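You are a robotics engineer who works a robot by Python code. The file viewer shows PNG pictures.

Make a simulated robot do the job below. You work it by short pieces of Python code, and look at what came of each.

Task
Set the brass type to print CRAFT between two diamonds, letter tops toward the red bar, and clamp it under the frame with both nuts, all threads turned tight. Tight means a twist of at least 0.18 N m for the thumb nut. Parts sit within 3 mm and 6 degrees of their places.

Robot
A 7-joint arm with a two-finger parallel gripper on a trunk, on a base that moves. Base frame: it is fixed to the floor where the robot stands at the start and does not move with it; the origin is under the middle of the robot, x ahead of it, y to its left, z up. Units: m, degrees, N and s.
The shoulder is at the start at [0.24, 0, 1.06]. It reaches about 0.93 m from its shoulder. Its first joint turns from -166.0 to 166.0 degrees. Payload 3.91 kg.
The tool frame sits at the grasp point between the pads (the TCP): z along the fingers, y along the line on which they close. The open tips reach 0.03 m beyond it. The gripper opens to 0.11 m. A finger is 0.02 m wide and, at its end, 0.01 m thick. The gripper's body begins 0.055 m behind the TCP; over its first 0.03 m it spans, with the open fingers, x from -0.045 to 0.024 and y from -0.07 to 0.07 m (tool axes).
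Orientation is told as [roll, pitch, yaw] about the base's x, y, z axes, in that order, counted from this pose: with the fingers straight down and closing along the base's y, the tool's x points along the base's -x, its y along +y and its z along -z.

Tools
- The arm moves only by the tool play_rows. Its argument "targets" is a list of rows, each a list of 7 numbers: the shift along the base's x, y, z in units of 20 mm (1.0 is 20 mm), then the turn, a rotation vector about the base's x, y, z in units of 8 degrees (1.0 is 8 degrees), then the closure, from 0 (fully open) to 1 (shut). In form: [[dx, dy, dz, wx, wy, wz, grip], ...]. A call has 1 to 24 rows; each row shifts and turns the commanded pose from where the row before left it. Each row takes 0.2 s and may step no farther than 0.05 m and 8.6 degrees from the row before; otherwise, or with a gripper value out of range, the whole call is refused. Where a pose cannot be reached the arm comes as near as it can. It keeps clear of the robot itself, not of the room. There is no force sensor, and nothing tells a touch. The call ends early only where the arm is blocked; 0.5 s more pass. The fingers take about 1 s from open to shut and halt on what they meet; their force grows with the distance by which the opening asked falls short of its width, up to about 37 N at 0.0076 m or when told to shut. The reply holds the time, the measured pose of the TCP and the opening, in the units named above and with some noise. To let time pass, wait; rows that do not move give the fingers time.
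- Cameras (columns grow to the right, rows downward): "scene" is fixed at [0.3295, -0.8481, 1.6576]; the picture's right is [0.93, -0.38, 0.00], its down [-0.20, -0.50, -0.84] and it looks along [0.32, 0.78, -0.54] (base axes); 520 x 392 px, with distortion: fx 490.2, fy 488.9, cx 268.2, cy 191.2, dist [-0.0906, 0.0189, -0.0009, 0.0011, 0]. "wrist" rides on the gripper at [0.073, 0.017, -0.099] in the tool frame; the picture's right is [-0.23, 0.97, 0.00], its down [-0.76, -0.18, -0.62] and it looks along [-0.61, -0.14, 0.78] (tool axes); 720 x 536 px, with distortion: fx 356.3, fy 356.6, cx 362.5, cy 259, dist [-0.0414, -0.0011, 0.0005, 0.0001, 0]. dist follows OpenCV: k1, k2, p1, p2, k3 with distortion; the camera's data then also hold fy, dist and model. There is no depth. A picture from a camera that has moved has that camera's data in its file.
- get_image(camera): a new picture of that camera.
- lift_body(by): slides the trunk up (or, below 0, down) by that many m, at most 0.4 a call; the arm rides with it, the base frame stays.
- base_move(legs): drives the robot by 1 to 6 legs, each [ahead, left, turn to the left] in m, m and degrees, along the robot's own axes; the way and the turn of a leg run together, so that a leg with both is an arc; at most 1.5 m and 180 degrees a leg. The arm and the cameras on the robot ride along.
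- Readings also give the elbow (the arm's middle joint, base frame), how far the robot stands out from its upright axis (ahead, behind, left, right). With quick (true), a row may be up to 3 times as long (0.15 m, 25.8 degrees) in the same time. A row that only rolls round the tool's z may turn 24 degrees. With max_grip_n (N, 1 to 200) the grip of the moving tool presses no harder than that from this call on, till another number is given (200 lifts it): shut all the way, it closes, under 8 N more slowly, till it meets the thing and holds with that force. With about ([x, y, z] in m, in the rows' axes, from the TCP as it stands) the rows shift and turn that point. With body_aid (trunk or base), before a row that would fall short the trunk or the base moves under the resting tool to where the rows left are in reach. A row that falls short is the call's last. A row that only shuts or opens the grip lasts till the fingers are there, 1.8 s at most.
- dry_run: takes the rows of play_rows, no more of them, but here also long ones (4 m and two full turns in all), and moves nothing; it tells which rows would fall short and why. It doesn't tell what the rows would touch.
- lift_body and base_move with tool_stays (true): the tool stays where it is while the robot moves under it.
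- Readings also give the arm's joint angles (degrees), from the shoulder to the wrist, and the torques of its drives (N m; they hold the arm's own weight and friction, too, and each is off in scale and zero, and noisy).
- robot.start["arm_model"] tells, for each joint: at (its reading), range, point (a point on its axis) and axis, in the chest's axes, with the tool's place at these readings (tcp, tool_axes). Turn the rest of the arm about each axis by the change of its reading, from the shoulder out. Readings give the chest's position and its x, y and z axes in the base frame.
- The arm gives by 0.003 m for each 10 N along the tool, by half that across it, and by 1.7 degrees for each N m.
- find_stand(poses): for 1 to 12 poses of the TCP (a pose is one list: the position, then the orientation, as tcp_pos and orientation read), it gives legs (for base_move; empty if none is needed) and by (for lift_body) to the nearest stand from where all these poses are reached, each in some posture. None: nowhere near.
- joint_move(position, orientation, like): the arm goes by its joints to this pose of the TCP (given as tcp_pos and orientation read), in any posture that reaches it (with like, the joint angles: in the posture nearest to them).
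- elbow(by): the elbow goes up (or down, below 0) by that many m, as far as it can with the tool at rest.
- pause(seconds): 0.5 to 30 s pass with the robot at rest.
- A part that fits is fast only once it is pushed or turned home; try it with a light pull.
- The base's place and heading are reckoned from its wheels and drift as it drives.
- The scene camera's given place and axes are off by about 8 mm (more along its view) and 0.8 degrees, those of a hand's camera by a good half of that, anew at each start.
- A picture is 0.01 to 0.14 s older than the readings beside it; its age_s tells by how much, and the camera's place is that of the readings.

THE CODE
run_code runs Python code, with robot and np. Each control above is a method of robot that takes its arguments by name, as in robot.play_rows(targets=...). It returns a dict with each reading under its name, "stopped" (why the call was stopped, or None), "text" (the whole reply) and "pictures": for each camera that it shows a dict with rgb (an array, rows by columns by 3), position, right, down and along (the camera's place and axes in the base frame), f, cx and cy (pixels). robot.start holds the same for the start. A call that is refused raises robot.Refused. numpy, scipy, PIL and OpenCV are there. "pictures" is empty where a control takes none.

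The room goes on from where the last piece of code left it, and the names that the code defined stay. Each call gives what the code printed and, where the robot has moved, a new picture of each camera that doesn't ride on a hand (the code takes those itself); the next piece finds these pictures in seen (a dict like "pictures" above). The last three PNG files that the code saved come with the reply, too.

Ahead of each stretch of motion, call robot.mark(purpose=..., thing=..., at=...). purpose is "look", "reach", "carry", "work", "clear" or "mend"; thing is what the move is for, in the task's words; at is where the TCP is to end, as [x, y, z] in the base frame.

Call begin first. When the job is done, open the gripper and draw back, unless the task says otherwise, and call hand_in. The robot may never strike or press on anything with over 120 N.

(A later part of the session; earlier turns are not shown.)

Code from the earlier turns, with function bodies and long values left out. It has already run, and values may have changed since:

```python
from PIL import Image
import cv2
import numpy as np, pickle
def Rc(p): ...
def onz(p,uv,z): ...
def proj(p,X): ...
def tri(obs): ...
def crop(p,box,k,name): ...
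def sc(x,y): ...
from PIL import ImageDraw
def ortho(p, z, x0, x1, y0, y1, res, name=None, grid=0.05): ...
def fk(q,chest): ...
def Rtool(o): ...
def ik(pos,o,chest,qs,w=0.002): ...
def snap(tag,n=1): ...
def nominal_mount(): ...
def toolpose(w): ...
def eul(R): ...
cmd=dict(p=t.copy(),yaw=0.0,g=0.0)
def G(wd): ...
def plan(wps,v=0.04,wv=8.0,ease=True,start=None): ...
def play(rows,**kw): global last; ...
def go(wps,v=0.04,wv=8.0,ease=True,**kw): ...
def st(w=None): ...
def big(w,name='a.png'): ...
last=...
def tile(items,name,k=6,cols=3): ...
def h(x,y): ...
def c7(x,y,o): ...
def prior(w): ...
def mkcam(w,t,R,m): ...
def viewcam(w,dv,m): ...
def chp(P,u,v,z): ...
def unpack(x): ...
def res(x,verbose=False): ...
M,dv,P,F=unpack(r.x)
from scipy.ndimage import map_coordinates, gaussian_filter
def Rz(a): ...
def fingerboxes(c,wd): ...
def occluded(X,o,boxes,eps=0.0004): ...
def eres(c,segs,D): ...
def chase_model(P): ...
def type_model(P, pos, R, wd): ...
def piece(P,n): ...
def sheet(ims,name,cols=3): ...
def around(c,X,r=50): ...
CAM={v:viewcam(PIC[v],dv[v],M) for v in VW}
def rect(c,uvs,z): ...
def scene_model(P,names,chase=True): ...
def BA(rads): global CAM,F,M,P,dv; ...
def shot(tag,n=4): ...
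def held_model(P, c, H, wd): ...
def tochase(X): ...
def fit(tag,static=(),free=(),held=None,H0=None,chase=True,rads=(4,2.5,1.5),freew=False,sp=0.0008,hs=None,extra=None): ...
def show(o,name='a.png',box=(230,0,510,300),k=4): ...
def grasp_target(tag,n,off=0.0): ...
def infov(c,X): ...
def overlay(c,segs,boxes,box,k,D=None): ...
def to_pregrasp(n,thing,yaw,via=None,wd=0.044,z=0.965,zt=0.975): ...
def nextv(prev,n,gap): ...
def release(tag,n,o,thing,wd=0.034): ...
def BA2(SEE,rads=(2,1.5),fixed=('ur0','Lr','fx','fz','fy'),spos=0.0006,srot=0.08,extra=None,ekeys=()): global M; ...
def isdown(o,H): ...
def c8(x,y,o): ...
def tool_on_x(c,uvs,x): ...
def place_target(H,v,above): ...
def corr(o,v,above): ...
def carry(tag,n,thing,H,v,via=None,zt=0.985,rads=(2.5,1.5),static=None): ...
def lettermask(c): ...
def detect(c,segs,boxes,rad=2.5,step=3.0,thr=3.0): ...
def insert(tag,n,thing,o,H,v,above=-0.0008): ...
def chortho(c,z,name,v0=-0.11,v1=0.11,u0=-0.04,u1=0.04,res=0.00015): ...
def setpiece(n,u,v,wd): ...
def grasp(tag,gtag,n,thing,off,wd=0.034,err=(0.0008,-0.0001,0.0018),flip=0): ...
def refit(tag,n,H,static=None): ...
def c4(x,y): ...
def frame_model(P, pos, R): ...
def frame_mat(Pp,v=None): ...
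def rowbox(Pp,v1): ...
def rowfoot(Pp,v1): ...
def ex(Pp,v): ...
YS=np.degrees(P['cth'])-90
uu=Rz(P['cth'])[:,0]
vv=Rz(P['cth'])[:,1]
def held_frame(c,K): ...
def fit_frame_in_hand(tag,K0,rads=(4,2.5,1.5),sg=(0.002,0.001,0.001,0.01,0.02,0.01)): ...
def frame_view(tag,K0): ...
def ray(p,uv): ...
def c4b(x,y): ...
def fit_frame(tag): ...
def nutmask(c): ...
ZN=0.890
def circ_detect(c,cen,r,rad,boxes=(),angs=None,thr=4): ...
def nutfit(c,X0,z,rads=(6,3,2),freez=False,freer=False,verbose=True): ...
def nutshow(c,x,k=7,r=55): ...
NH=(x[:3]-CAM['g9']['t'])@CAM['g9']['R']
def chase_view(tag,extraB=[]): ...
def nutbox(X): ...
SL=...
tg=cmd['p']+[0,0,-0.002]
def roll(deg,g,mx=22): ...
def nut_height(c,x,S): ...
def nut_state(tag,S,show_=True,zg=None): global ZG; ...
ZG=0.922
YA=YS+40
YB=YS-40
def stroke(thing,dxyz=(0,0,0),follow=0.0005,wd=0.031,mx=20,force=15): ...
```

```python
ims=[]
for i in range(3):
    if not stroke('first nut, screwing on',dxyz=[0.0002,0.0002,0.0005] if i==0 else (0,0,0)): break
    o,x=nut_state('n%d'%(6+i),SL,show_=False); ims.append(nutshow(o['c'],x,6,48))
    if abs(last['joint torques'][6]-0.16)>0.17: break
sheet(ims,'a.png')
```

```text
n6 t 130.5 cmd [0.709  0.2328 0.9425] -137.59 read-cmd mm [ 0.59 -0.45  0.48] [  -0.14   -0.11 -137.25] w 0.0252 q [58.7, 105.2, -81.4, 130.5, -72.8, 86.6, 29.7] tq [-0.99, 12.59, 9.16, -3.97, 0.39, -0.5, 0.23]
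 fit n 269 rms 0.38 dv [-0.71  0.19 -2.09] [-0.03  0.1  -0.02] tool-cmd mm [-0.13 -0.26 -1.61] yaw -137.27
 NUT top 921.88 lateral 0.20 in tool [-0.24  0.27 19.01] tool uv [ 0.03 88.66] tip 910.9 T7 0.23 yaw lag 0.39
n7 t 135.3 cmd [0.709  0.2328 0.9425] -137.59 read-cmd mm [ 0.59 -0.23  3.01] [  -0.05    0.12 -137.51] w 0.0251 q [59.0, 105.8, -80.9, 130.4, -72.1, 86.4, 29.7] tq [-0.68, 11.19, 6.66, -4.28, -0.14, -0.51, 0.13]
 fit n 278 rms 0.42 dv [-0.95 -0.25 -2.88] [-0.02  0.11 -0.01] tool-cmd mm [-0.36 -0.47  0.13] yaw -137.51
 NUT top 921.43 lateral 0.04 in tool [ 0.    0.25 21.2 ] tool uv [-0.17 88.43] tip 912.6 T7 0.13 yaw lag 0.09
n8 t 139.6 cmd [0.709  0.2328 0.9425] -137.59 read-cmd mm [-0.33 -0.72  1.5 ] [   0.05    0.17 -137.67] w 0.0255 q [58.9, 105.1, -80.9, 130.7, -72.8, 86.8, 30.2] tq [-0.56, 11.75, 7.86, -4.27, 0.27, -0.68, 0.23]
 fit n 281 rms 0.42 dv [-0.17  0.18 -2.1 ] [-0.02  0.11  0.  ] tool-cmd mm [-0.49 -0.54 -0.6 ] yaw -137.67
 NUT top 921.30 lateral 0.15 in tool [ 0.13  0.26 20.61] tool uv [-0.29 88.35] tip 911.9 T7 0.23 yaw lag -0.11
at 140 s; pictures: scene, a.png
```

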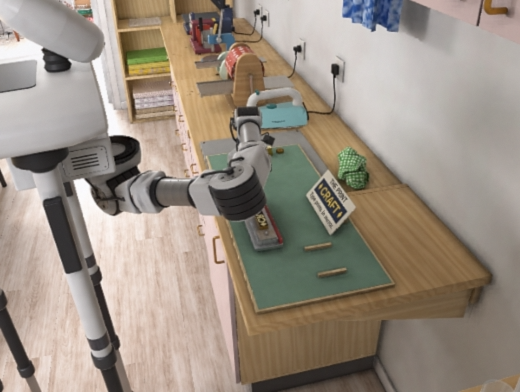

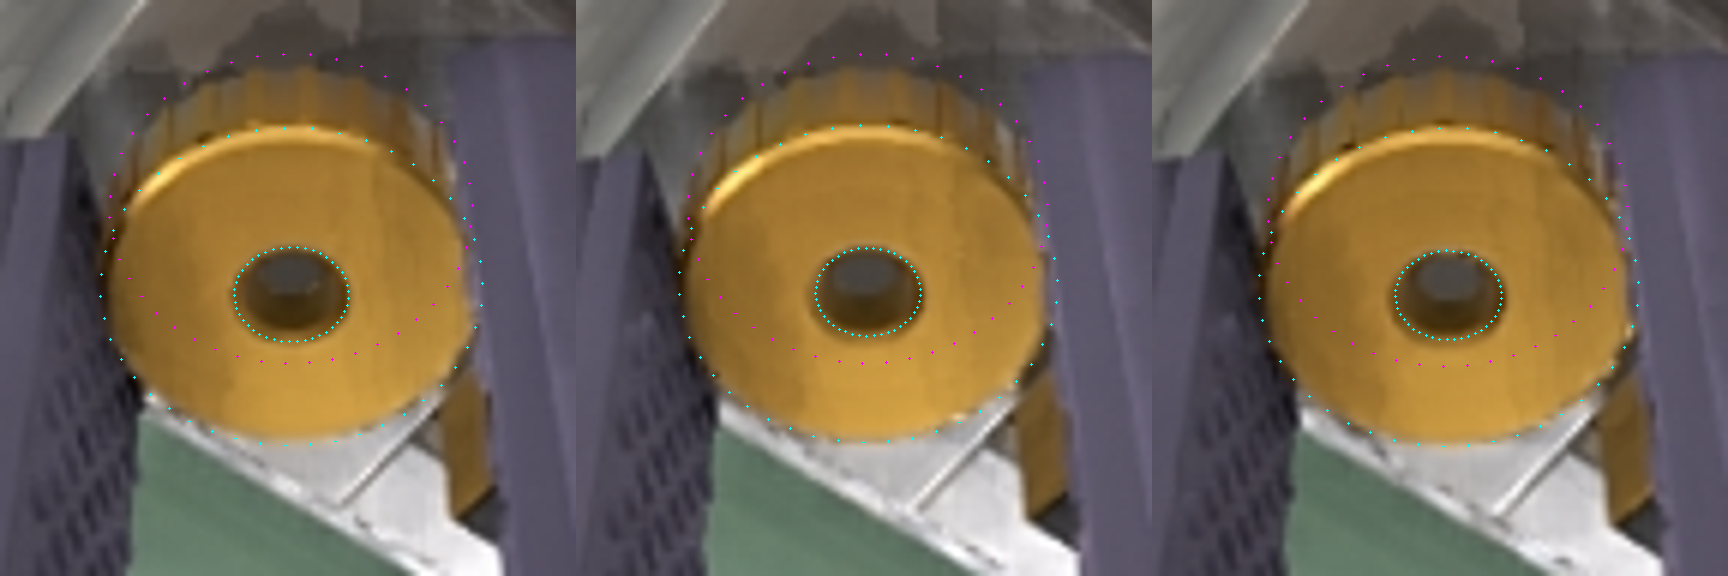

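```python
def rectnut(c,x,r=0.006,res=0.00003,z=None):
    o=np.array(c['position']); f=(x[:3]-o)*[1,1,0]; f/=np.linalg.norm(f); l=np.array([-f[1],f[0],0])
    a=np.arange(-r,r,res); A,B=np.meshgrid(a,a,indexing='ij')
    X=x[:3]+A.reshape(-1,1)*f+B.reshape(-1,1)*l; uv=proj(c,X).astype(np.float32)
    return cv2.remap(c['rgb'],uv[:,0].reshape(A.shape),uv[:,1].reshape(A.shape),cv2.INTER_CUBIC)
def tipinfo(tags,S,name='a.png'):
    ims=[]
    for t in tags:
        c=CAM[t]; x=nutfit(c,S,0.9215,rads=(6,4,2),verbose=False); im=rectnut(c,x); f=im.astype(float)
        # hole centre from the dark disc, tip from its greyness
        dark=(f[...,0]<0.5*(np.median(f[:30,:,0])+np.median(f[185:215,130:150,0]))).astype(np.uint8)
        grey=f[...,2]/(f[...,0]+1); col=gaussian_filter(grey[:,180:220].mean(1),3); red=gaussian_filter(f[:,180:220,0].mean(1),3)
        gt=np.gradient(col); e=120+np.argmin(gt[120:320]); gr=np.gradient(red); top=30+np.argmin(gr[30:140]); bot=270+np.argmax(gr[270:380])
        print(t,'hole top %.2f bottom %.2f tip far edge %.2f  -> rel %.2f'%(top*.03,bot*.03,e*.03,(e-(top+bot)/2)*.03),'rel top %.2f'%((e-top)*.03))
        I=Image.fromarray(np.clip(f*1.5,0,255).astype(np.uint8)); ImageDraw.Draw(I).text((5,5),t); ims.append(I)
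    sheet(ims,name,4)
tipinfo(['n2','n3','n4','n5','n6','n7','n8'],SL)
```

```text
n2 hole top 2.55 bottom 9.24 tip far edge 5.97  -> rel 0.07 rel top 3.42
n3 hole top 2.55 bottom 9.39 tip far edge 8.67  -> rel 2.70 rel top 6.12
n4 hole top 2.16 bottom 10.17 tip far edge 5.91  -> rel -0.26 rel top 3.75
n5 hole top 2.34 bottom 9.30 tip far edge 5.94  -> rel 0.12 rel top 3.60
n6 hole top 2.25 bottom 9.06 tip far edge 6.06  -> rel 0.40 rel top 3.81
n7 hole top 2.34 bottom 9.30 tip far edge 6.30  -> rel 0.48 rel top 3.96
n8 hole top 2.52 bottom 9.12 tip far edge 6.51  -> rel 0.69 rel top 3.99
at 140 s; pictures: a.png
```

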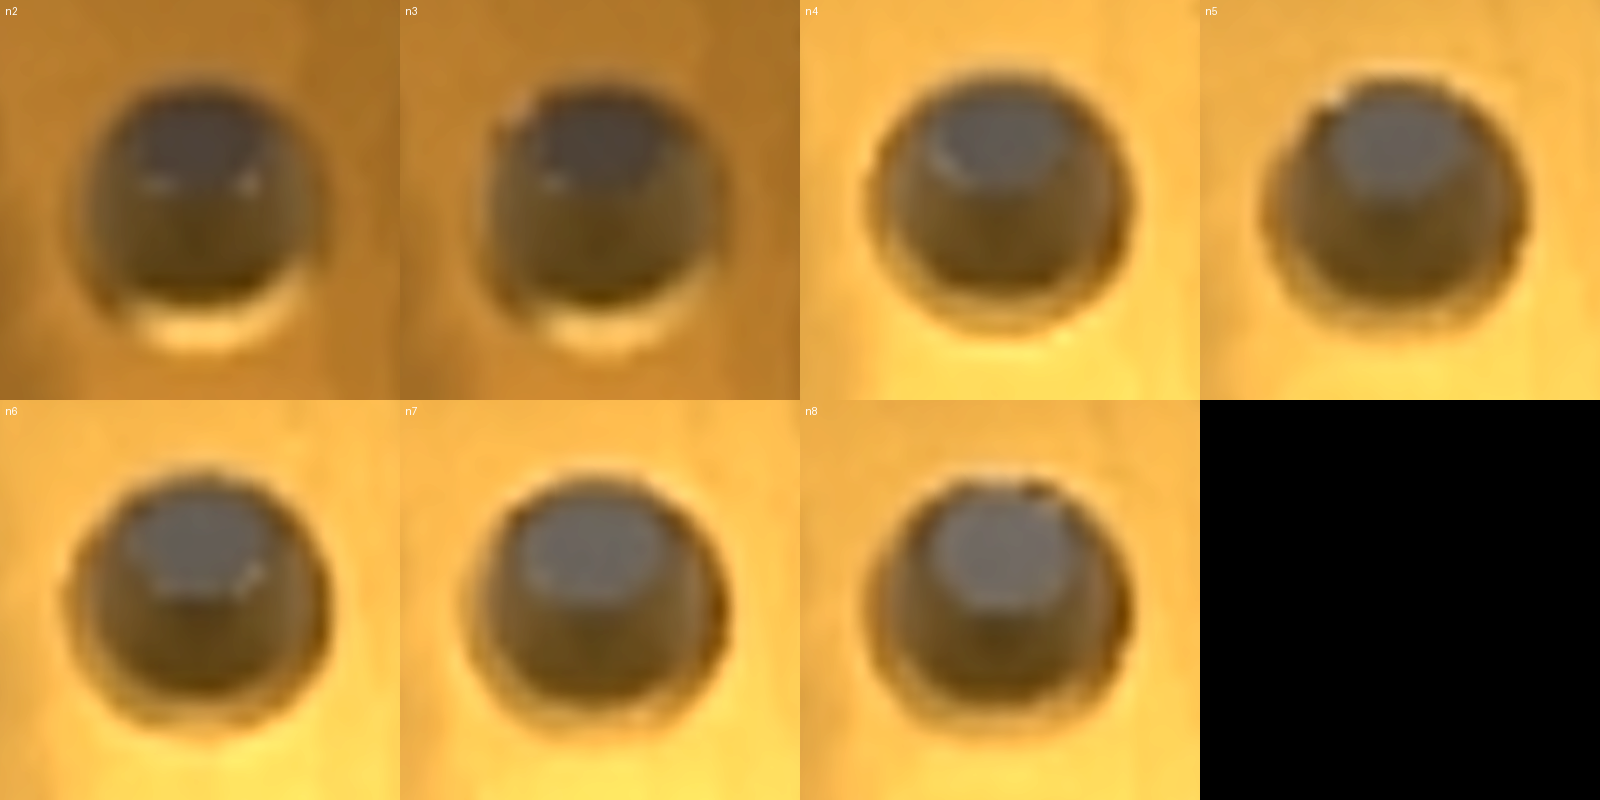

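```python
import io,contextlib
NC=8
def rundown(n,S,thing,pref,force=10,dz0=0):
    global NC
    tags=[]
    for i in range(n):
        if not stroke(thing,dxyz=(0,0,dz0 if i==0 else 0),force=force): break
        NC+=1; t='%s%d'%(pref,NC); tags.append(t)
        buf=io.StringIO()
        with contextlib.redirect_stdout(buf): o,x=nut_state(t,S,show_=False)
        print(t,last['time'],last['gripper_width'],buf.getvalue().splitlines()[-1],last['joint torques'])
        if last['joint torques'][6]-0.17>0.15: break
    return tags
tags=rundown(6,SL,'first nut, screwing on','n')
tipinfo(tags,SL)
```

```text
n9 144.7 0.0251  NUT top 921.32 lateral 0.25 in tool [-0.59  0.22 20.63] tool uv [ 0.24 88.8 ] tip 912.0 T7 0.19 yaw lag -0.11 [0.26, 11.94, 6.14, -3.19, 0.15, 0.41, 0.19]
n10 149.0 0.0257  NUT top 920.35 lateral 0.15 in tool [ 0.45  0.33 20.95] tool uv [-0.57 88.21] tip 911.3 T7 0.14 yaw lag -0.11 [0.06, 11.57, 7.6, -4.62, 0.04, -0.49, 0.14]
n11 153.5 0.0258  NUT top 920.49 lateral 0.02 in tool [-0.35  0.23 20.67] tool uv [ 0.06 88.65] tip 911.2 T7 0.2 yaw lag -0.01 [-0.57, 11.88, 7.07, -2.05, 0.57, 0.3, 0.2]
n12 157.8 0.0252  NUT top 919.90 lateral 0.10 in tool [ 0.08  0.31 20.79] tool uv [-0.33 88.43] tip 910.7 T7 0.28 yaw lag -0.21 [-0.42, 11.53, 7.25, -2.84, 0.55, -0.62, 0.28]
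n13 162.0 0.0257  NUT top 919.75 lateral 0.03 in tool [-0.27  0.3  21.68] tool uv [-0.13 88.73] tip 911.4 T7 0.11 yaw lag -0.01 [0.41, 10.79, 6.45, -2.89, 0.72, 0.42, 0.11]
n14 166.5 0.0258  NUT top 919.94 lateral 0.15 in tool [ 0.24  0.21 21.46] tool uv [-0.31 88.27] tip 911.4 T7 0.11 yaw lag 0.19 [-0.48, 11.15, 7.34, -4.93, 0.06, -0.16, 0.11]
n9 hole top 2.25 bottom 10.02 tip far edge 6.39  -> rel 0.26 rel top 4.14
n10 hole top 2.28 bottom 9.09 tip far edge 6.90  -> rel 1.21 rel top 4.62
n11 hole top 2.22 bottom 8.88 tip far edge 6.81  -> rel 1.26 rel top 4.59
n12 hole top 2.34 bottom 9.06 tip far edge 7.02  -> rel 1.32 rel top 4.68
n13 hole top 2.46 bottom 9.24 tip far edge 7.32  -> rel 1.47 rel top 4.86
n14 hole top 2.31 bottom 9.06 tip far edge 7.50  -> rel 1.81 rel top 5.19
at 167 s; pictures: scene, a.png
```

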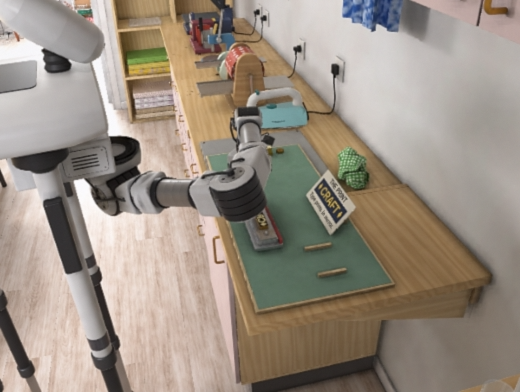

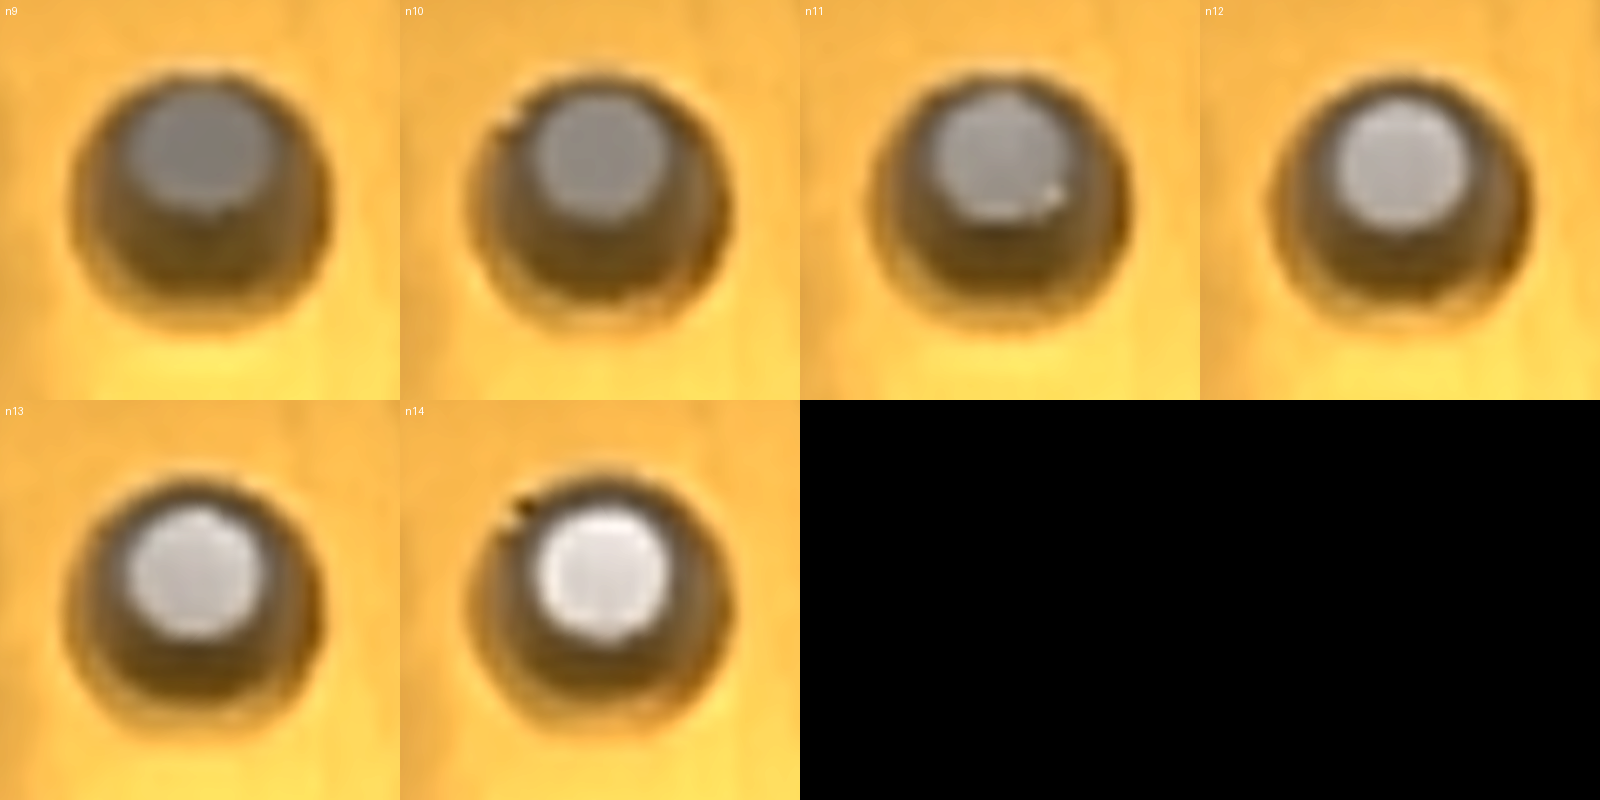

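```python
tags=rundown(3,SL,'first nut, screwing on','n')
tipinfo(['n14']+tags,SL)
```

```text
n15 170.8 0.0252  NUT top 919.31 lateral 0.04 in tool [ 0.22  0.24 22.2 ] tool uv [-0.35 88.27] tip 911.5 T7 0.12 yaw lag -0.01 [-0.75, 12.13, 7.45, -4.28, 0.15, -0.58, 0.12]
n16 174.9 0.0254  NUT top 919.47 lateral 0.07 in tool [-0.59  0.27 22.34] tool uv [ 0.2  88.89] tip 911.8 T7 0.23 yaw lag -0.11 [-0.53, 12.1, 7.11, -3.55, 0.49, 0.35, 0.23]
n17 178.9 0.0255  NUT top 919.05 lateral 0.06 in tool [-0.18  0.25 22.43] tool uv [-0.08 88.52] tip 911.5 T7 0.18 yaw lag -0.11 [-0.83, 12.2, 7.46, -3.47, 0.16, -0.54, 0.18]
n14 hole top 2.31 bottom 9.06 tip far edge 7.50  -> rel 1.81 rel top 5.19
n15 hole top 2.25 bottom 8.97 tip far edge 7.47  -> rel 1.86 rel top 5.22
n16 hole top 2.52 bottom 9.03 tip far edge 7.92  -> rel 2.15 rel top 5.40
n17 hole top 2.34 bottom 8.82 tip far edge 7.68  -> rel 2.10 rel top 5.34
at 179 s; pictures: scene, a.png
```

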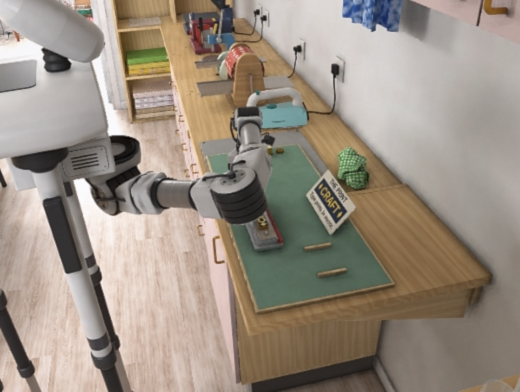

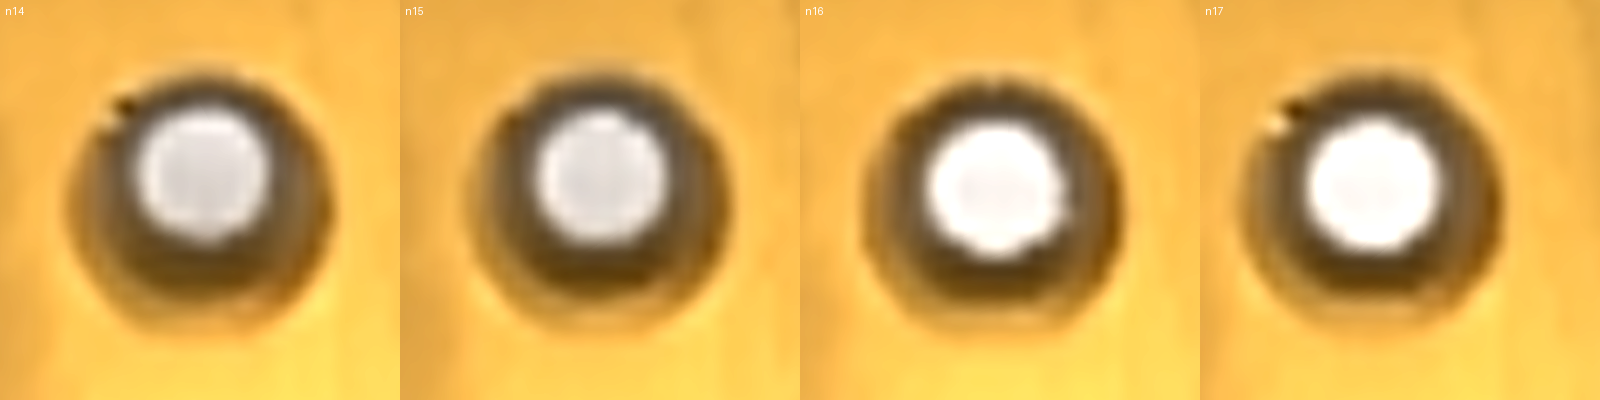

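```python
tags=rundown(3,SL,'first nut, screwing on','n')
tipinfo(['n17']+tags,SL)
c=CAM[tags[-1]]; big(c,'b.png')
```

```text
n18 183.2 0.0252  NUT top 918.88 lateral 0.02 in tool [-0.32  0.27 22.86] tool uv [-0.03 88.81] tip 911.7 T7 0.24 yaw lag -0.21 [-1.0, 11.78, 7.43, -3.17, 0.6, -0.13, 0.24]
n19 187.7 0.0255  NUT top 918.65 lateral 0.00 in tool [ 0.07  0.2  23.79] tool uv [-0.12 88.32] tip 912.4 T7 0.2 yaw lag -0.31 [-0.6, 11.63, 6.23, -3.46, 0.19, -0.52, 0.2]
n20 191.6 0.0256  NUT top 918.52 lateral 0.04 in tool [ 0.15  0.22 22.72] tool uv [-0.29 88.27] tip 911.2 T7 0.19 yaw lag 0.19 [-0.28, 12.24, 7.24, -3.75, 0.12, -0.43, 0.19]
n17 hole top 2.34 bottom 8.82 tip far edge 7.68  -> rel 2.10 rel top 5.34
n18 hole top 2.19 bottom 8.67 tip far edge 7.68  -> rel 2.25 rel top 5.49
n19 hole top 1.80 bottom 8.16 tip far edge 7.20  -> rel 2.22 rel top 5.40
n20 hole top 1.83 bottom 8.31 tip far edge 7.59  -> rel 2.52 rel top 5.76
at 192 s; pictures: scene, a.png, b.png
```

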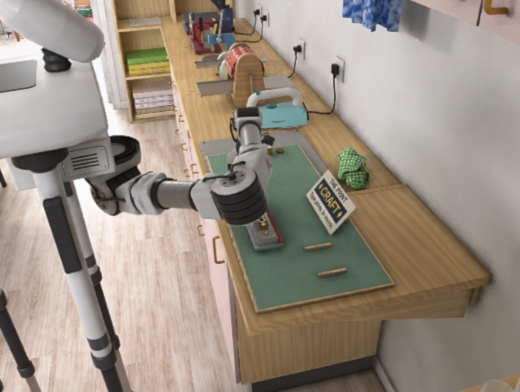

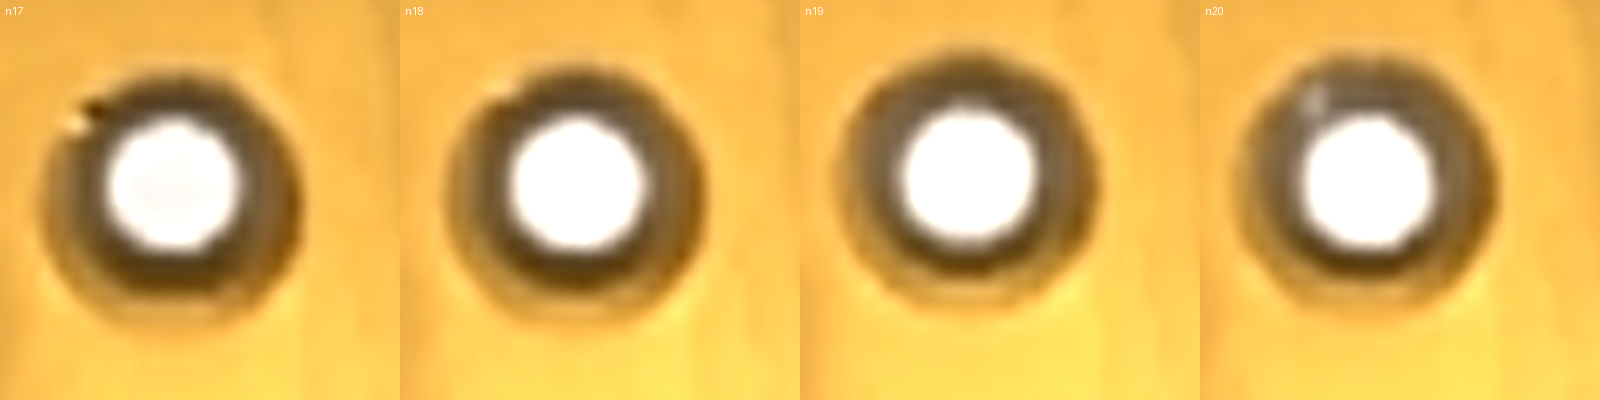

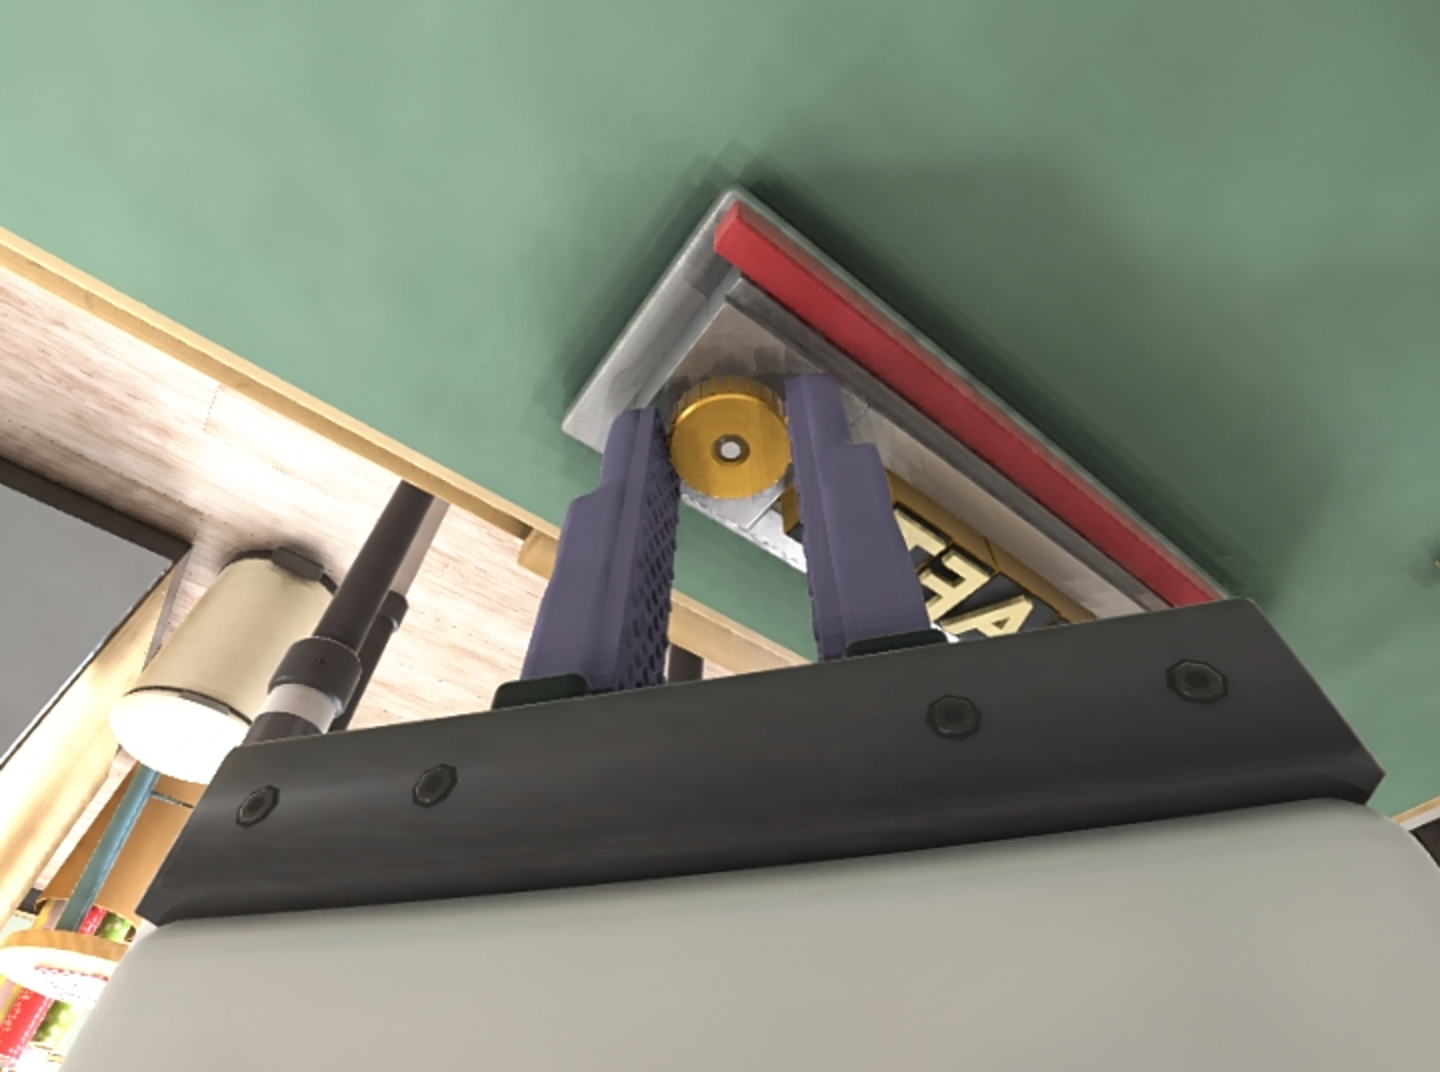

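```python
tags=rundown(4,SL,'first nut, screwing on','n')
tipinfo(['n20']+tags,SL)
```

```text
n21 195.9 0.0252  NUT top 918.04 lateral 0.00 in tool [ 0.06  0.24 23.37] tool uv [-0.23 88.43] tip 911.4 T7 0.26 yaw lag 0.29 [-0.4, 11.88, 7.6, -3.84, 0.0, -0.5, 0.26]
n22 200.4 0.0257  NUT top 918.17 lateral 0.01 in tool [ 0.19  0.19 23.71] tool uv [-0.21 88.34] tip 911.9 T7 0.15 yaw lag -0.01 [-0.81, 11.97, 7.2, -4.83, 0.04, -0.47, 0.15]
n23 204.7 0.0256  NUT top 918.24 lateral 0.04 in tool [ 0.44  0.19 23.52] tool uv [-0.35 88.1 ] tip 911.8 T7 0.24 yaw lag 0.29 [-1.13, 12.6, 7.16, -4.47, -0.11, -0.22, 0.24]
n24 209.0 0.026  NUT top 918.07 lateral 0.05 in tool [ 0.58  0.26 22.92] tool uv [-0.56 88.09] tip 911.0 T7 0.25 yaw lag 0.29 [-0.78, 11.72, 7.59, -3.86, -0.01, -0.74, 0.25]
n20 hole top 1.83 bottom 8.31 tip far edge 7.59  -> rel 2.52 rel top 5.76
n21 hole top 1.95 bottom 8.46 tip far edge 7.71  -> rel 2.50 rel top 5.76
n22 hole top 1.08 bottom 8.10 tip far edge 7.20  -> rel 2.61 rel top 6.12
n23 hole top 1.05 bottom 8.88 tip far edge 7.17  -> rel 2.21 rel top 6.12
n24 hole top 2.04 bottom 8.64 tip far edge 7.95  -> rel 2.61 rel top 5.91
at 209 s; pictures: scene, a.png
```

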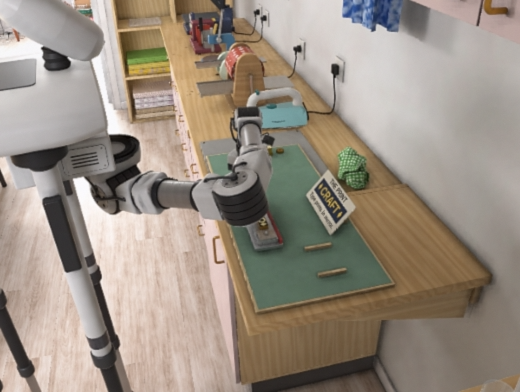

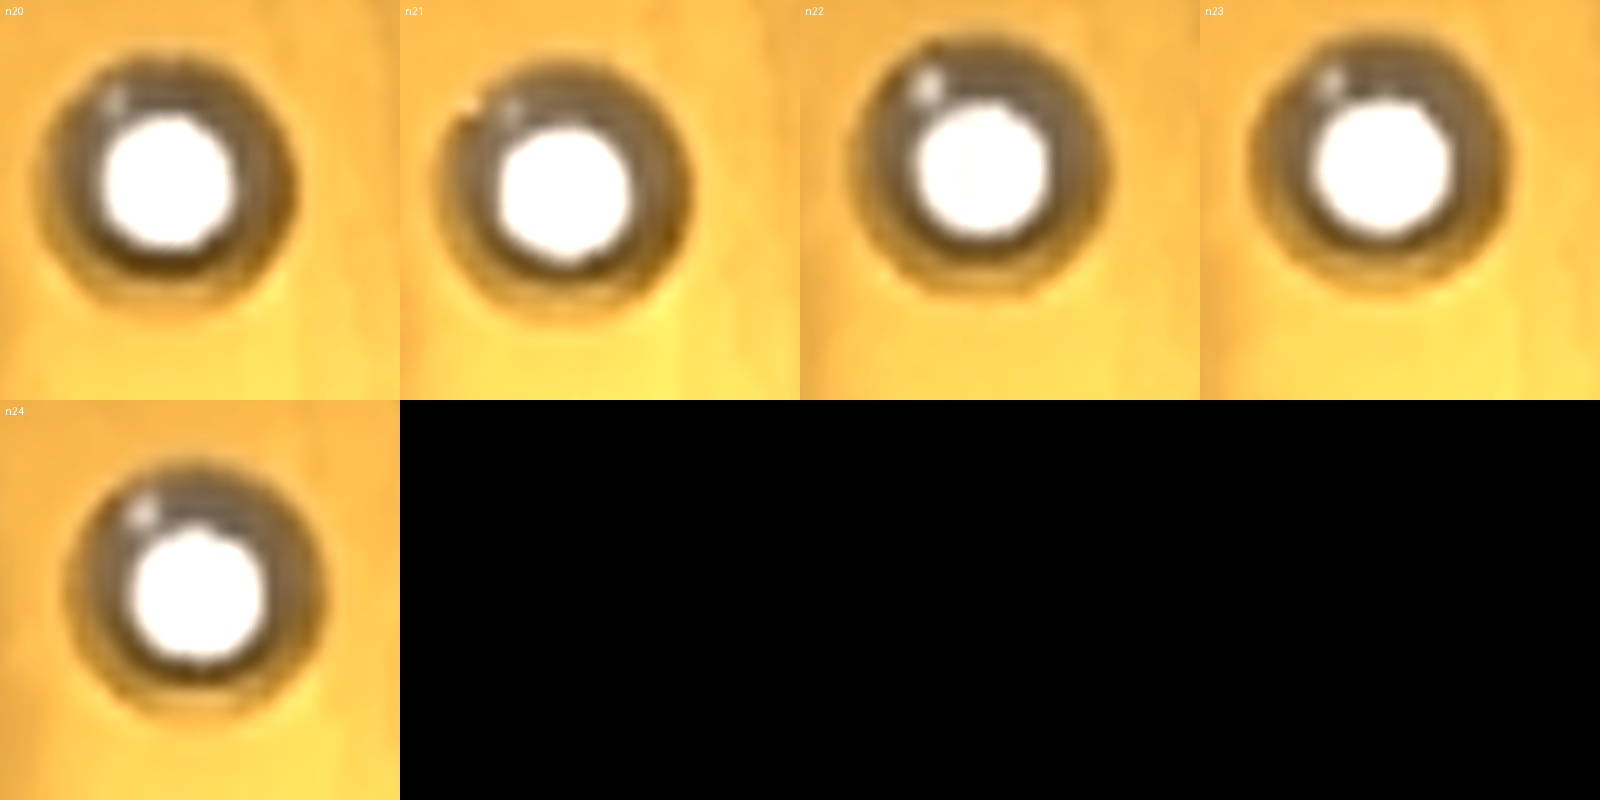

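```python
print('P corners',onz(CAM['a9'],[h(1047,148),h(979,228),h(888,160),h(952,70)],0.9076))
N2=np.array([0.9143,0.5013])
robot.mark(purpose='clear',thing='first nut',at=(cmd['p']+[0,0,0.025]).tolist())
play([[0,0,0,0,0,0,G(0.032)]])
p0=cmd['p'].copy(); tg=np.r_[N2,0.945]; yaw=-35
robot.mark(purpose='reach',thing='second nut',at=tg.tolist())
go([(p0+[0,0,0.022],cmd['yaw']+4,cmd['g'],0.02),(p0+[0.01,0.014,0.034],cmd['yaw']+10,G(0.036),0.03),([0.90,0.485,0.97],yaw-6,G(0.038),0.04),(tg,yaw,G(0.038),0.025)])
w=shot('a10'); big(w,'a.png'); x=nutfit(CAM['a10'],N2,ZN)
```

```text
P corners [[0.8829 0.5067 0.9076]
 [0.8795 0.4905 0.9076]
 [0.8581 0.4945 0.9076]
 [0.8611 0.5106 0.9076]]
a10 t 213.4 cmd [0.9143 0.5013 0.945 ] -35.0 read-cmd mm [0.86 1.14 0.17] [ -0.42   0.13 -34.78] w 0.0367 q [1.4, 97.5, -87.2, 62.9, -84.5, 96.3, -83.2] tq [0.08, 18.72, 7.82, -1.79, -0.17, -0.43, 0.16]
 nut [0.9137 0.5011 0.89  ] dia 26.00 6.84 in tool [ 0.26 -1.55 55.19] 60 60
at 213 s; pictures: scene, a.png
```

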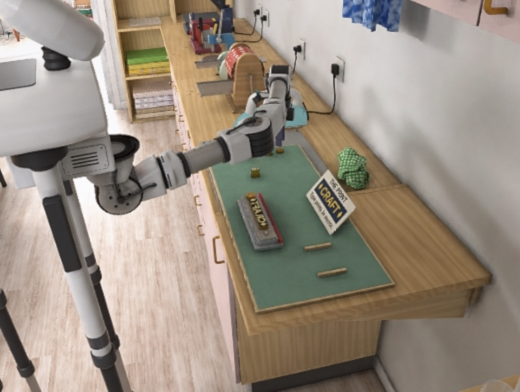

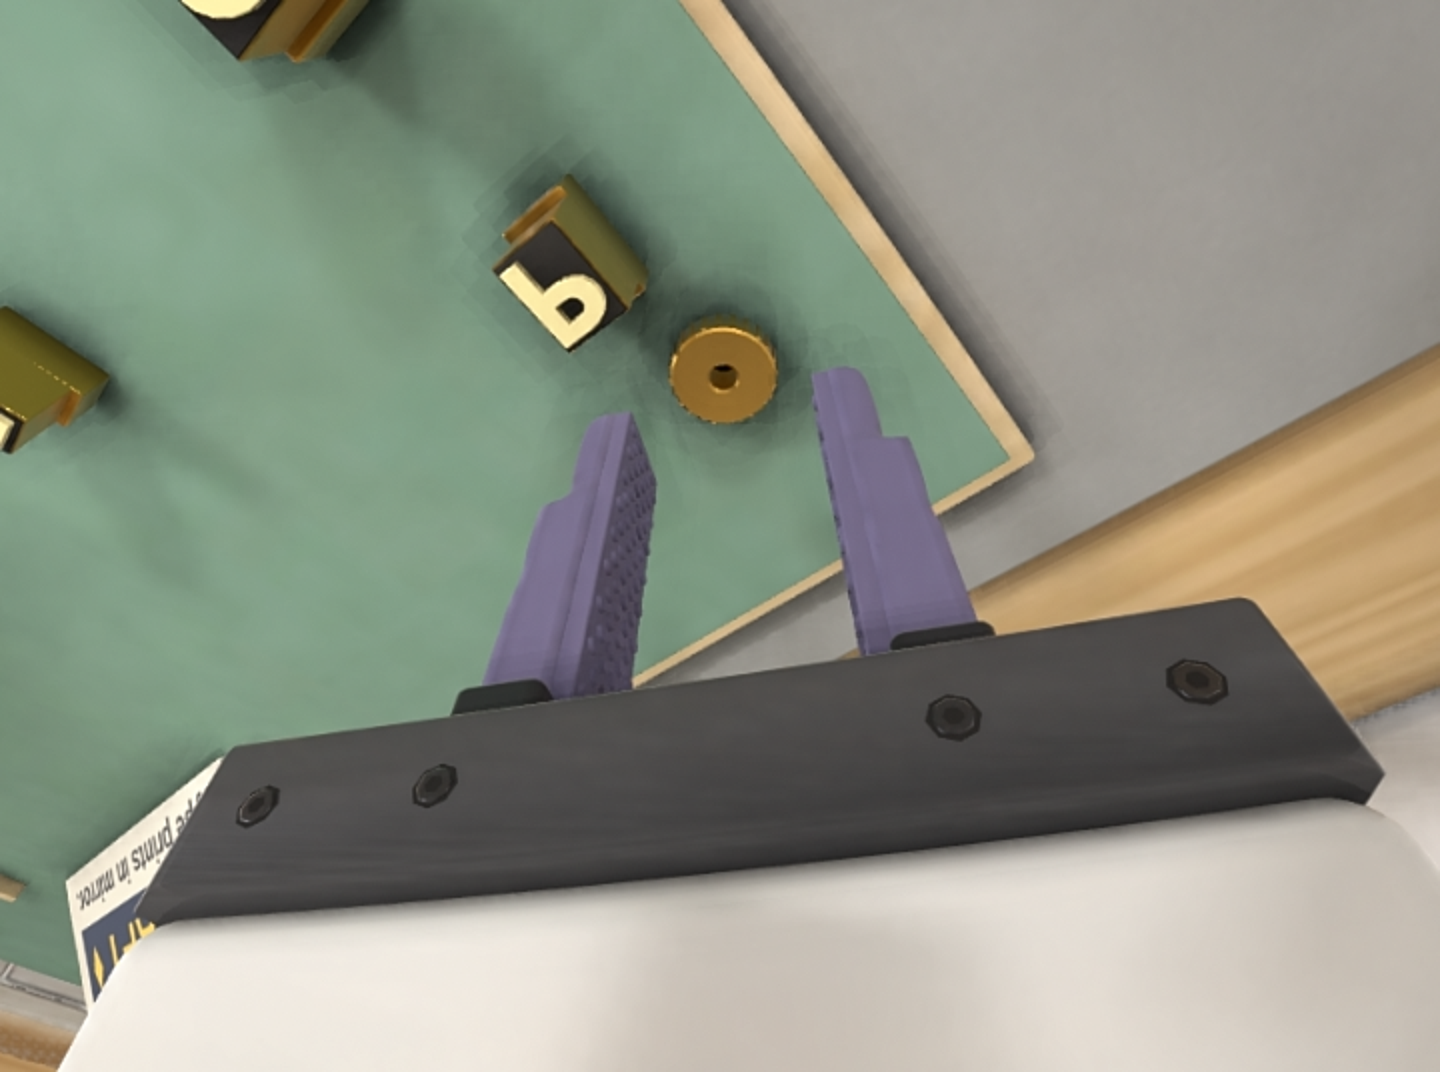

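```python
tg=np.array([0.9138,0.5011,0.913])-np.array([0.0007,0.0005,0.0015])
robot.mark(purpose='reach',thing='second nut',at=tg.tolist())
rows,_=plan([(tg,cmd['yaw'],G(0.034),0.009)])
play(rows+[[0,0,0,0,0,0,1.0]],max_grip_n=15)
w=shot('g10'); x=nutfit(CAM['g10'],N2,ZN); nutshow(CAM['g10'],x).save('b.png')
NH=(x[:3]-CAM['g10']['t'])@CAM['g10']['R']
SR=chp(P,0,-P['Lst'],P['zs'])
if 0.024<last['gripper_width']<0.028:
    E0=np.array([0.0004,0.0,0.0020]); yaw=YA
    tg=SR+[0,0,0.004+0.010]-Rtool([0,0,yaw])@NH-E0; p0=cmd['p'].copy(); print(tg)
    robot.mark(purpose='carry',thing='second nut',at=tg.tolist())
    go([(p0+[0,0,0.03],cmd['yaw'],1,0.02),(p0+[-0.006,-0.014,0.058],cmd['yaw'],1,0.03),(tg+[0.006,0.012,0.018],yaw,1,0.045),(tg+[0,0,0.006],yaw,1,0.012),(tg,yaw,1,0.006)])
    o=chase_view('h10',[nutbox(SR+[0,0,0.014]),nutbox(SL)]); show(o,'a.png',(200,0,620,340),3)
    c=o['c']; Xn=c['t']+c['R']@NH; x=nutfit(c,Xn,Xn[2],rads=(3,2)); print('nut uv',tochase(x[:3])*1000)
```

```text
g10 t 216.2 cmd [0.9131 0.5006 0.9115] -35.0 read-cmd mm [ 0.74 -0.21  0.06] [ -0.2    0.07 -34.91] w 0.0256 q [2.4, 95.0, -88.7, 65.1, -85.9, 93.5, -82.2] tq [-0.69, 18.45, 7.69, -2.37, 0.03, -0.2, 0.21]
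 nut [0.9134 0.5009 0.89  ] dia 26.00 7.13 in tool [ 0.65  0.21 21.56] 44 60
[0.6853 0.0565 0.9536]
h10 t 220.1 cmd [0.6853 0.0565 0.9536] -57.59 read-cmd mm [-0.32  0.55  1.02] [ -0.05   0.06 -57.49] w 0.0256 q [87.1, 97.7, -75.7, 131.3, -74.7, 95.6, -76.6] tq [-1.07, 11.66, 7.19, -3.89, -0.13, -0.44, 0.23]
 fit n 291 rms 0.26 dv [-0.24 -0.85 -0.38] [-0.01 -0.02 -0.04] tool-cmd mm [-0.56 -0.3   0.64] yaw -57.53
 nut [0.6844 0.0568 0.9326] dia 26.00 6.98 in tool [ 0.65  0.06 21.56] 44 60
nut uv [ -1.0449 -88.8183 932.6394]
at 220 s; pictures: scene, b.png, a.png
```

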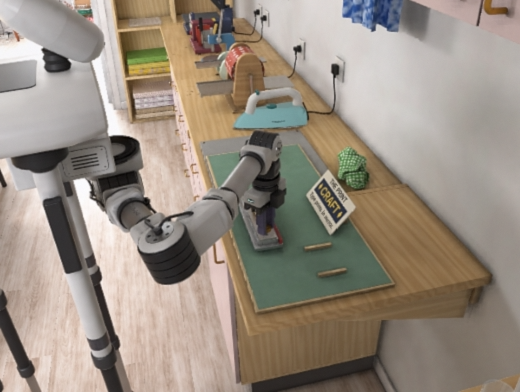

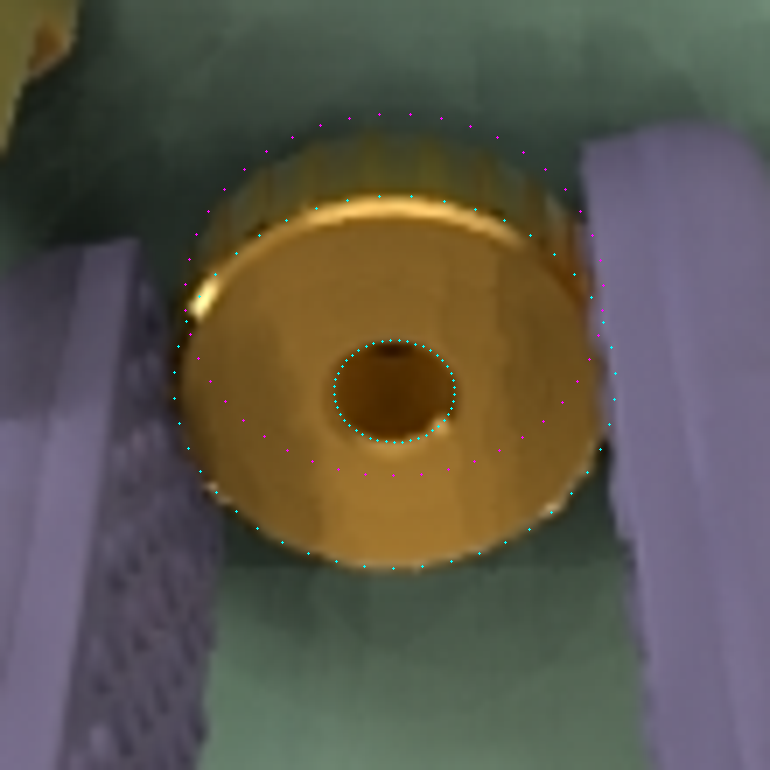

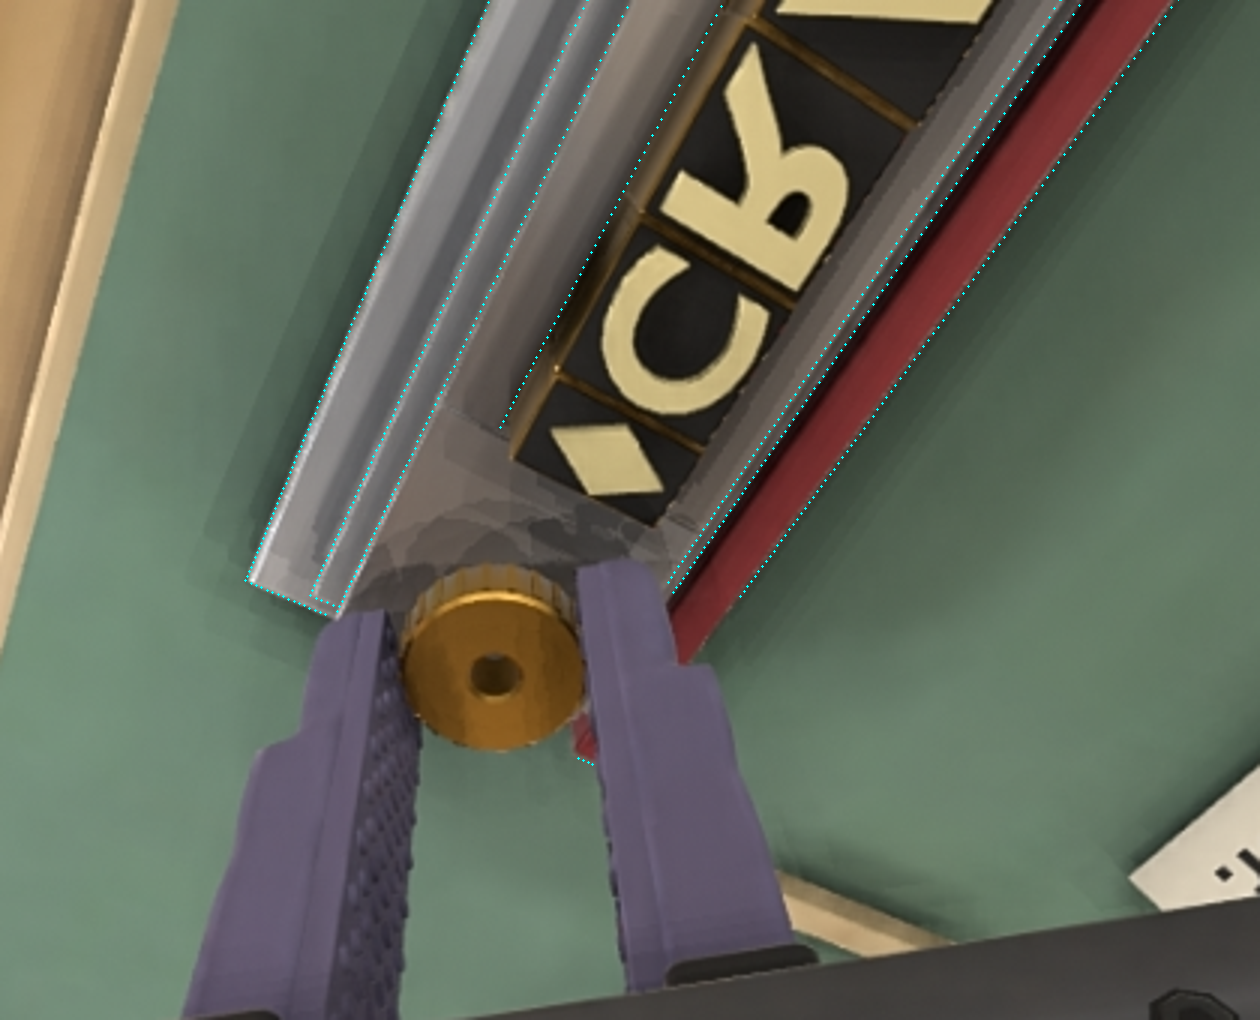

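```python
def app(tag):
    c=CAM[tag]; X=c['t']+c['R']@np.array([0,0,0.024]); x=nutfit(c,X,X[2],rads=(6,4,2),freer=True,verbose=False)
    q=(x[:3]-c['t'])@c['R']; print(tag,'dia at 24 mm: %.2f'%(x[3]*2000),(q*1000).round(2)); return x
for t in('g9','h9','n1','n2','n3','g10','h10'): app(t)
c=CAM['h10']
for zt in(0.0215,0.0225,0.0235):
    X=c['t']+c['R']@np.array([0,0,zt]); x=nutfit(c,X,X[2],rads=(4,2),verbose=False); print(zt,(tochase(x[:3])*1000).round(2),((x[:3]-c['t'])@c['R']*1000).round(2))
```

```text
g9 dia at 24 mm: 25.77 [ 1.48  0.27 23.99]
h9 dia at 24 mm: 25.96 [ 1.34  0.27 24.  ]
n1 dia at 24 mm: 25.57 [ 1.54  0.06 24.  ]
n2 dia at 24 mm: 25.67 [ 1.35  0.18 24.  ]
n3 dia at 24 mm: 25.60 [ 1.3   0.15 24.  ]
g10 dia at 24 mm: 26.41 [-0.89 -0.17 24.  ]
h10 dia at 24 mm: 26.29 [-0.88 -0.31 24.  ]
0.0215 [ -1.05 -88.78 932.7 ] [ 0.68  0.08 21.5 ]
0.0225 [ -0.77 -89.35 931.7 ] [ 0.07 -0.07 22.5 ]
0.0235 [ -0.48 -89.92 930.7 ] [-0.56 -0.22 23.5 ]
at 220 s; pictures: none, as the robot has not moved
```

```python
p0=cmd['p'].copy(); a=p0+uu*0.0007+vv*0.0009+[0,0,-0.0005]; tg=a+[0,0,-0.0103]
robot.mark(purpose='work',thing='second nut onto the right stud',at=tg.tolist())
go([(a,cmd['yaw'],1,0.0007),(a+[0,0,-0.004],cmd['yaw'],1,0.002),(tg,cmd['yaw'],1,0.0022)],ease=False)
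ZG=0.923
o,x=nut_state('m0',SR)
```

```text
m0 t 221.8 cmd [0.6861 0.0573 0.9428] -57.59 read-cmd mm [0.63 0.29 3.18] [ -0.05   0.05 -57.44] w 0.0256 q [86.9, 97.1, -77.0, 131.5, -76.0, 94.9, -76.5] tq [-1.14, 11.37, 5.58, -2.44, -0.25, -0.44, 0.31]
 fit n 291 rms 0.29 dv [-0.83 -1.03 -0.44] [-0.   -0.02 -0.08] tool-cmd mm [-0.2  -0.74  2.74] yaw -57.52
 NUT top 923.56 lateral 0.00 in tool [ 0.7   0.01 21.95] tool uv [  0.46 -88.84] tip 915.5 T7 0.31 yaw lag 0.19
at 222 s; pictures: scene, a.png
```

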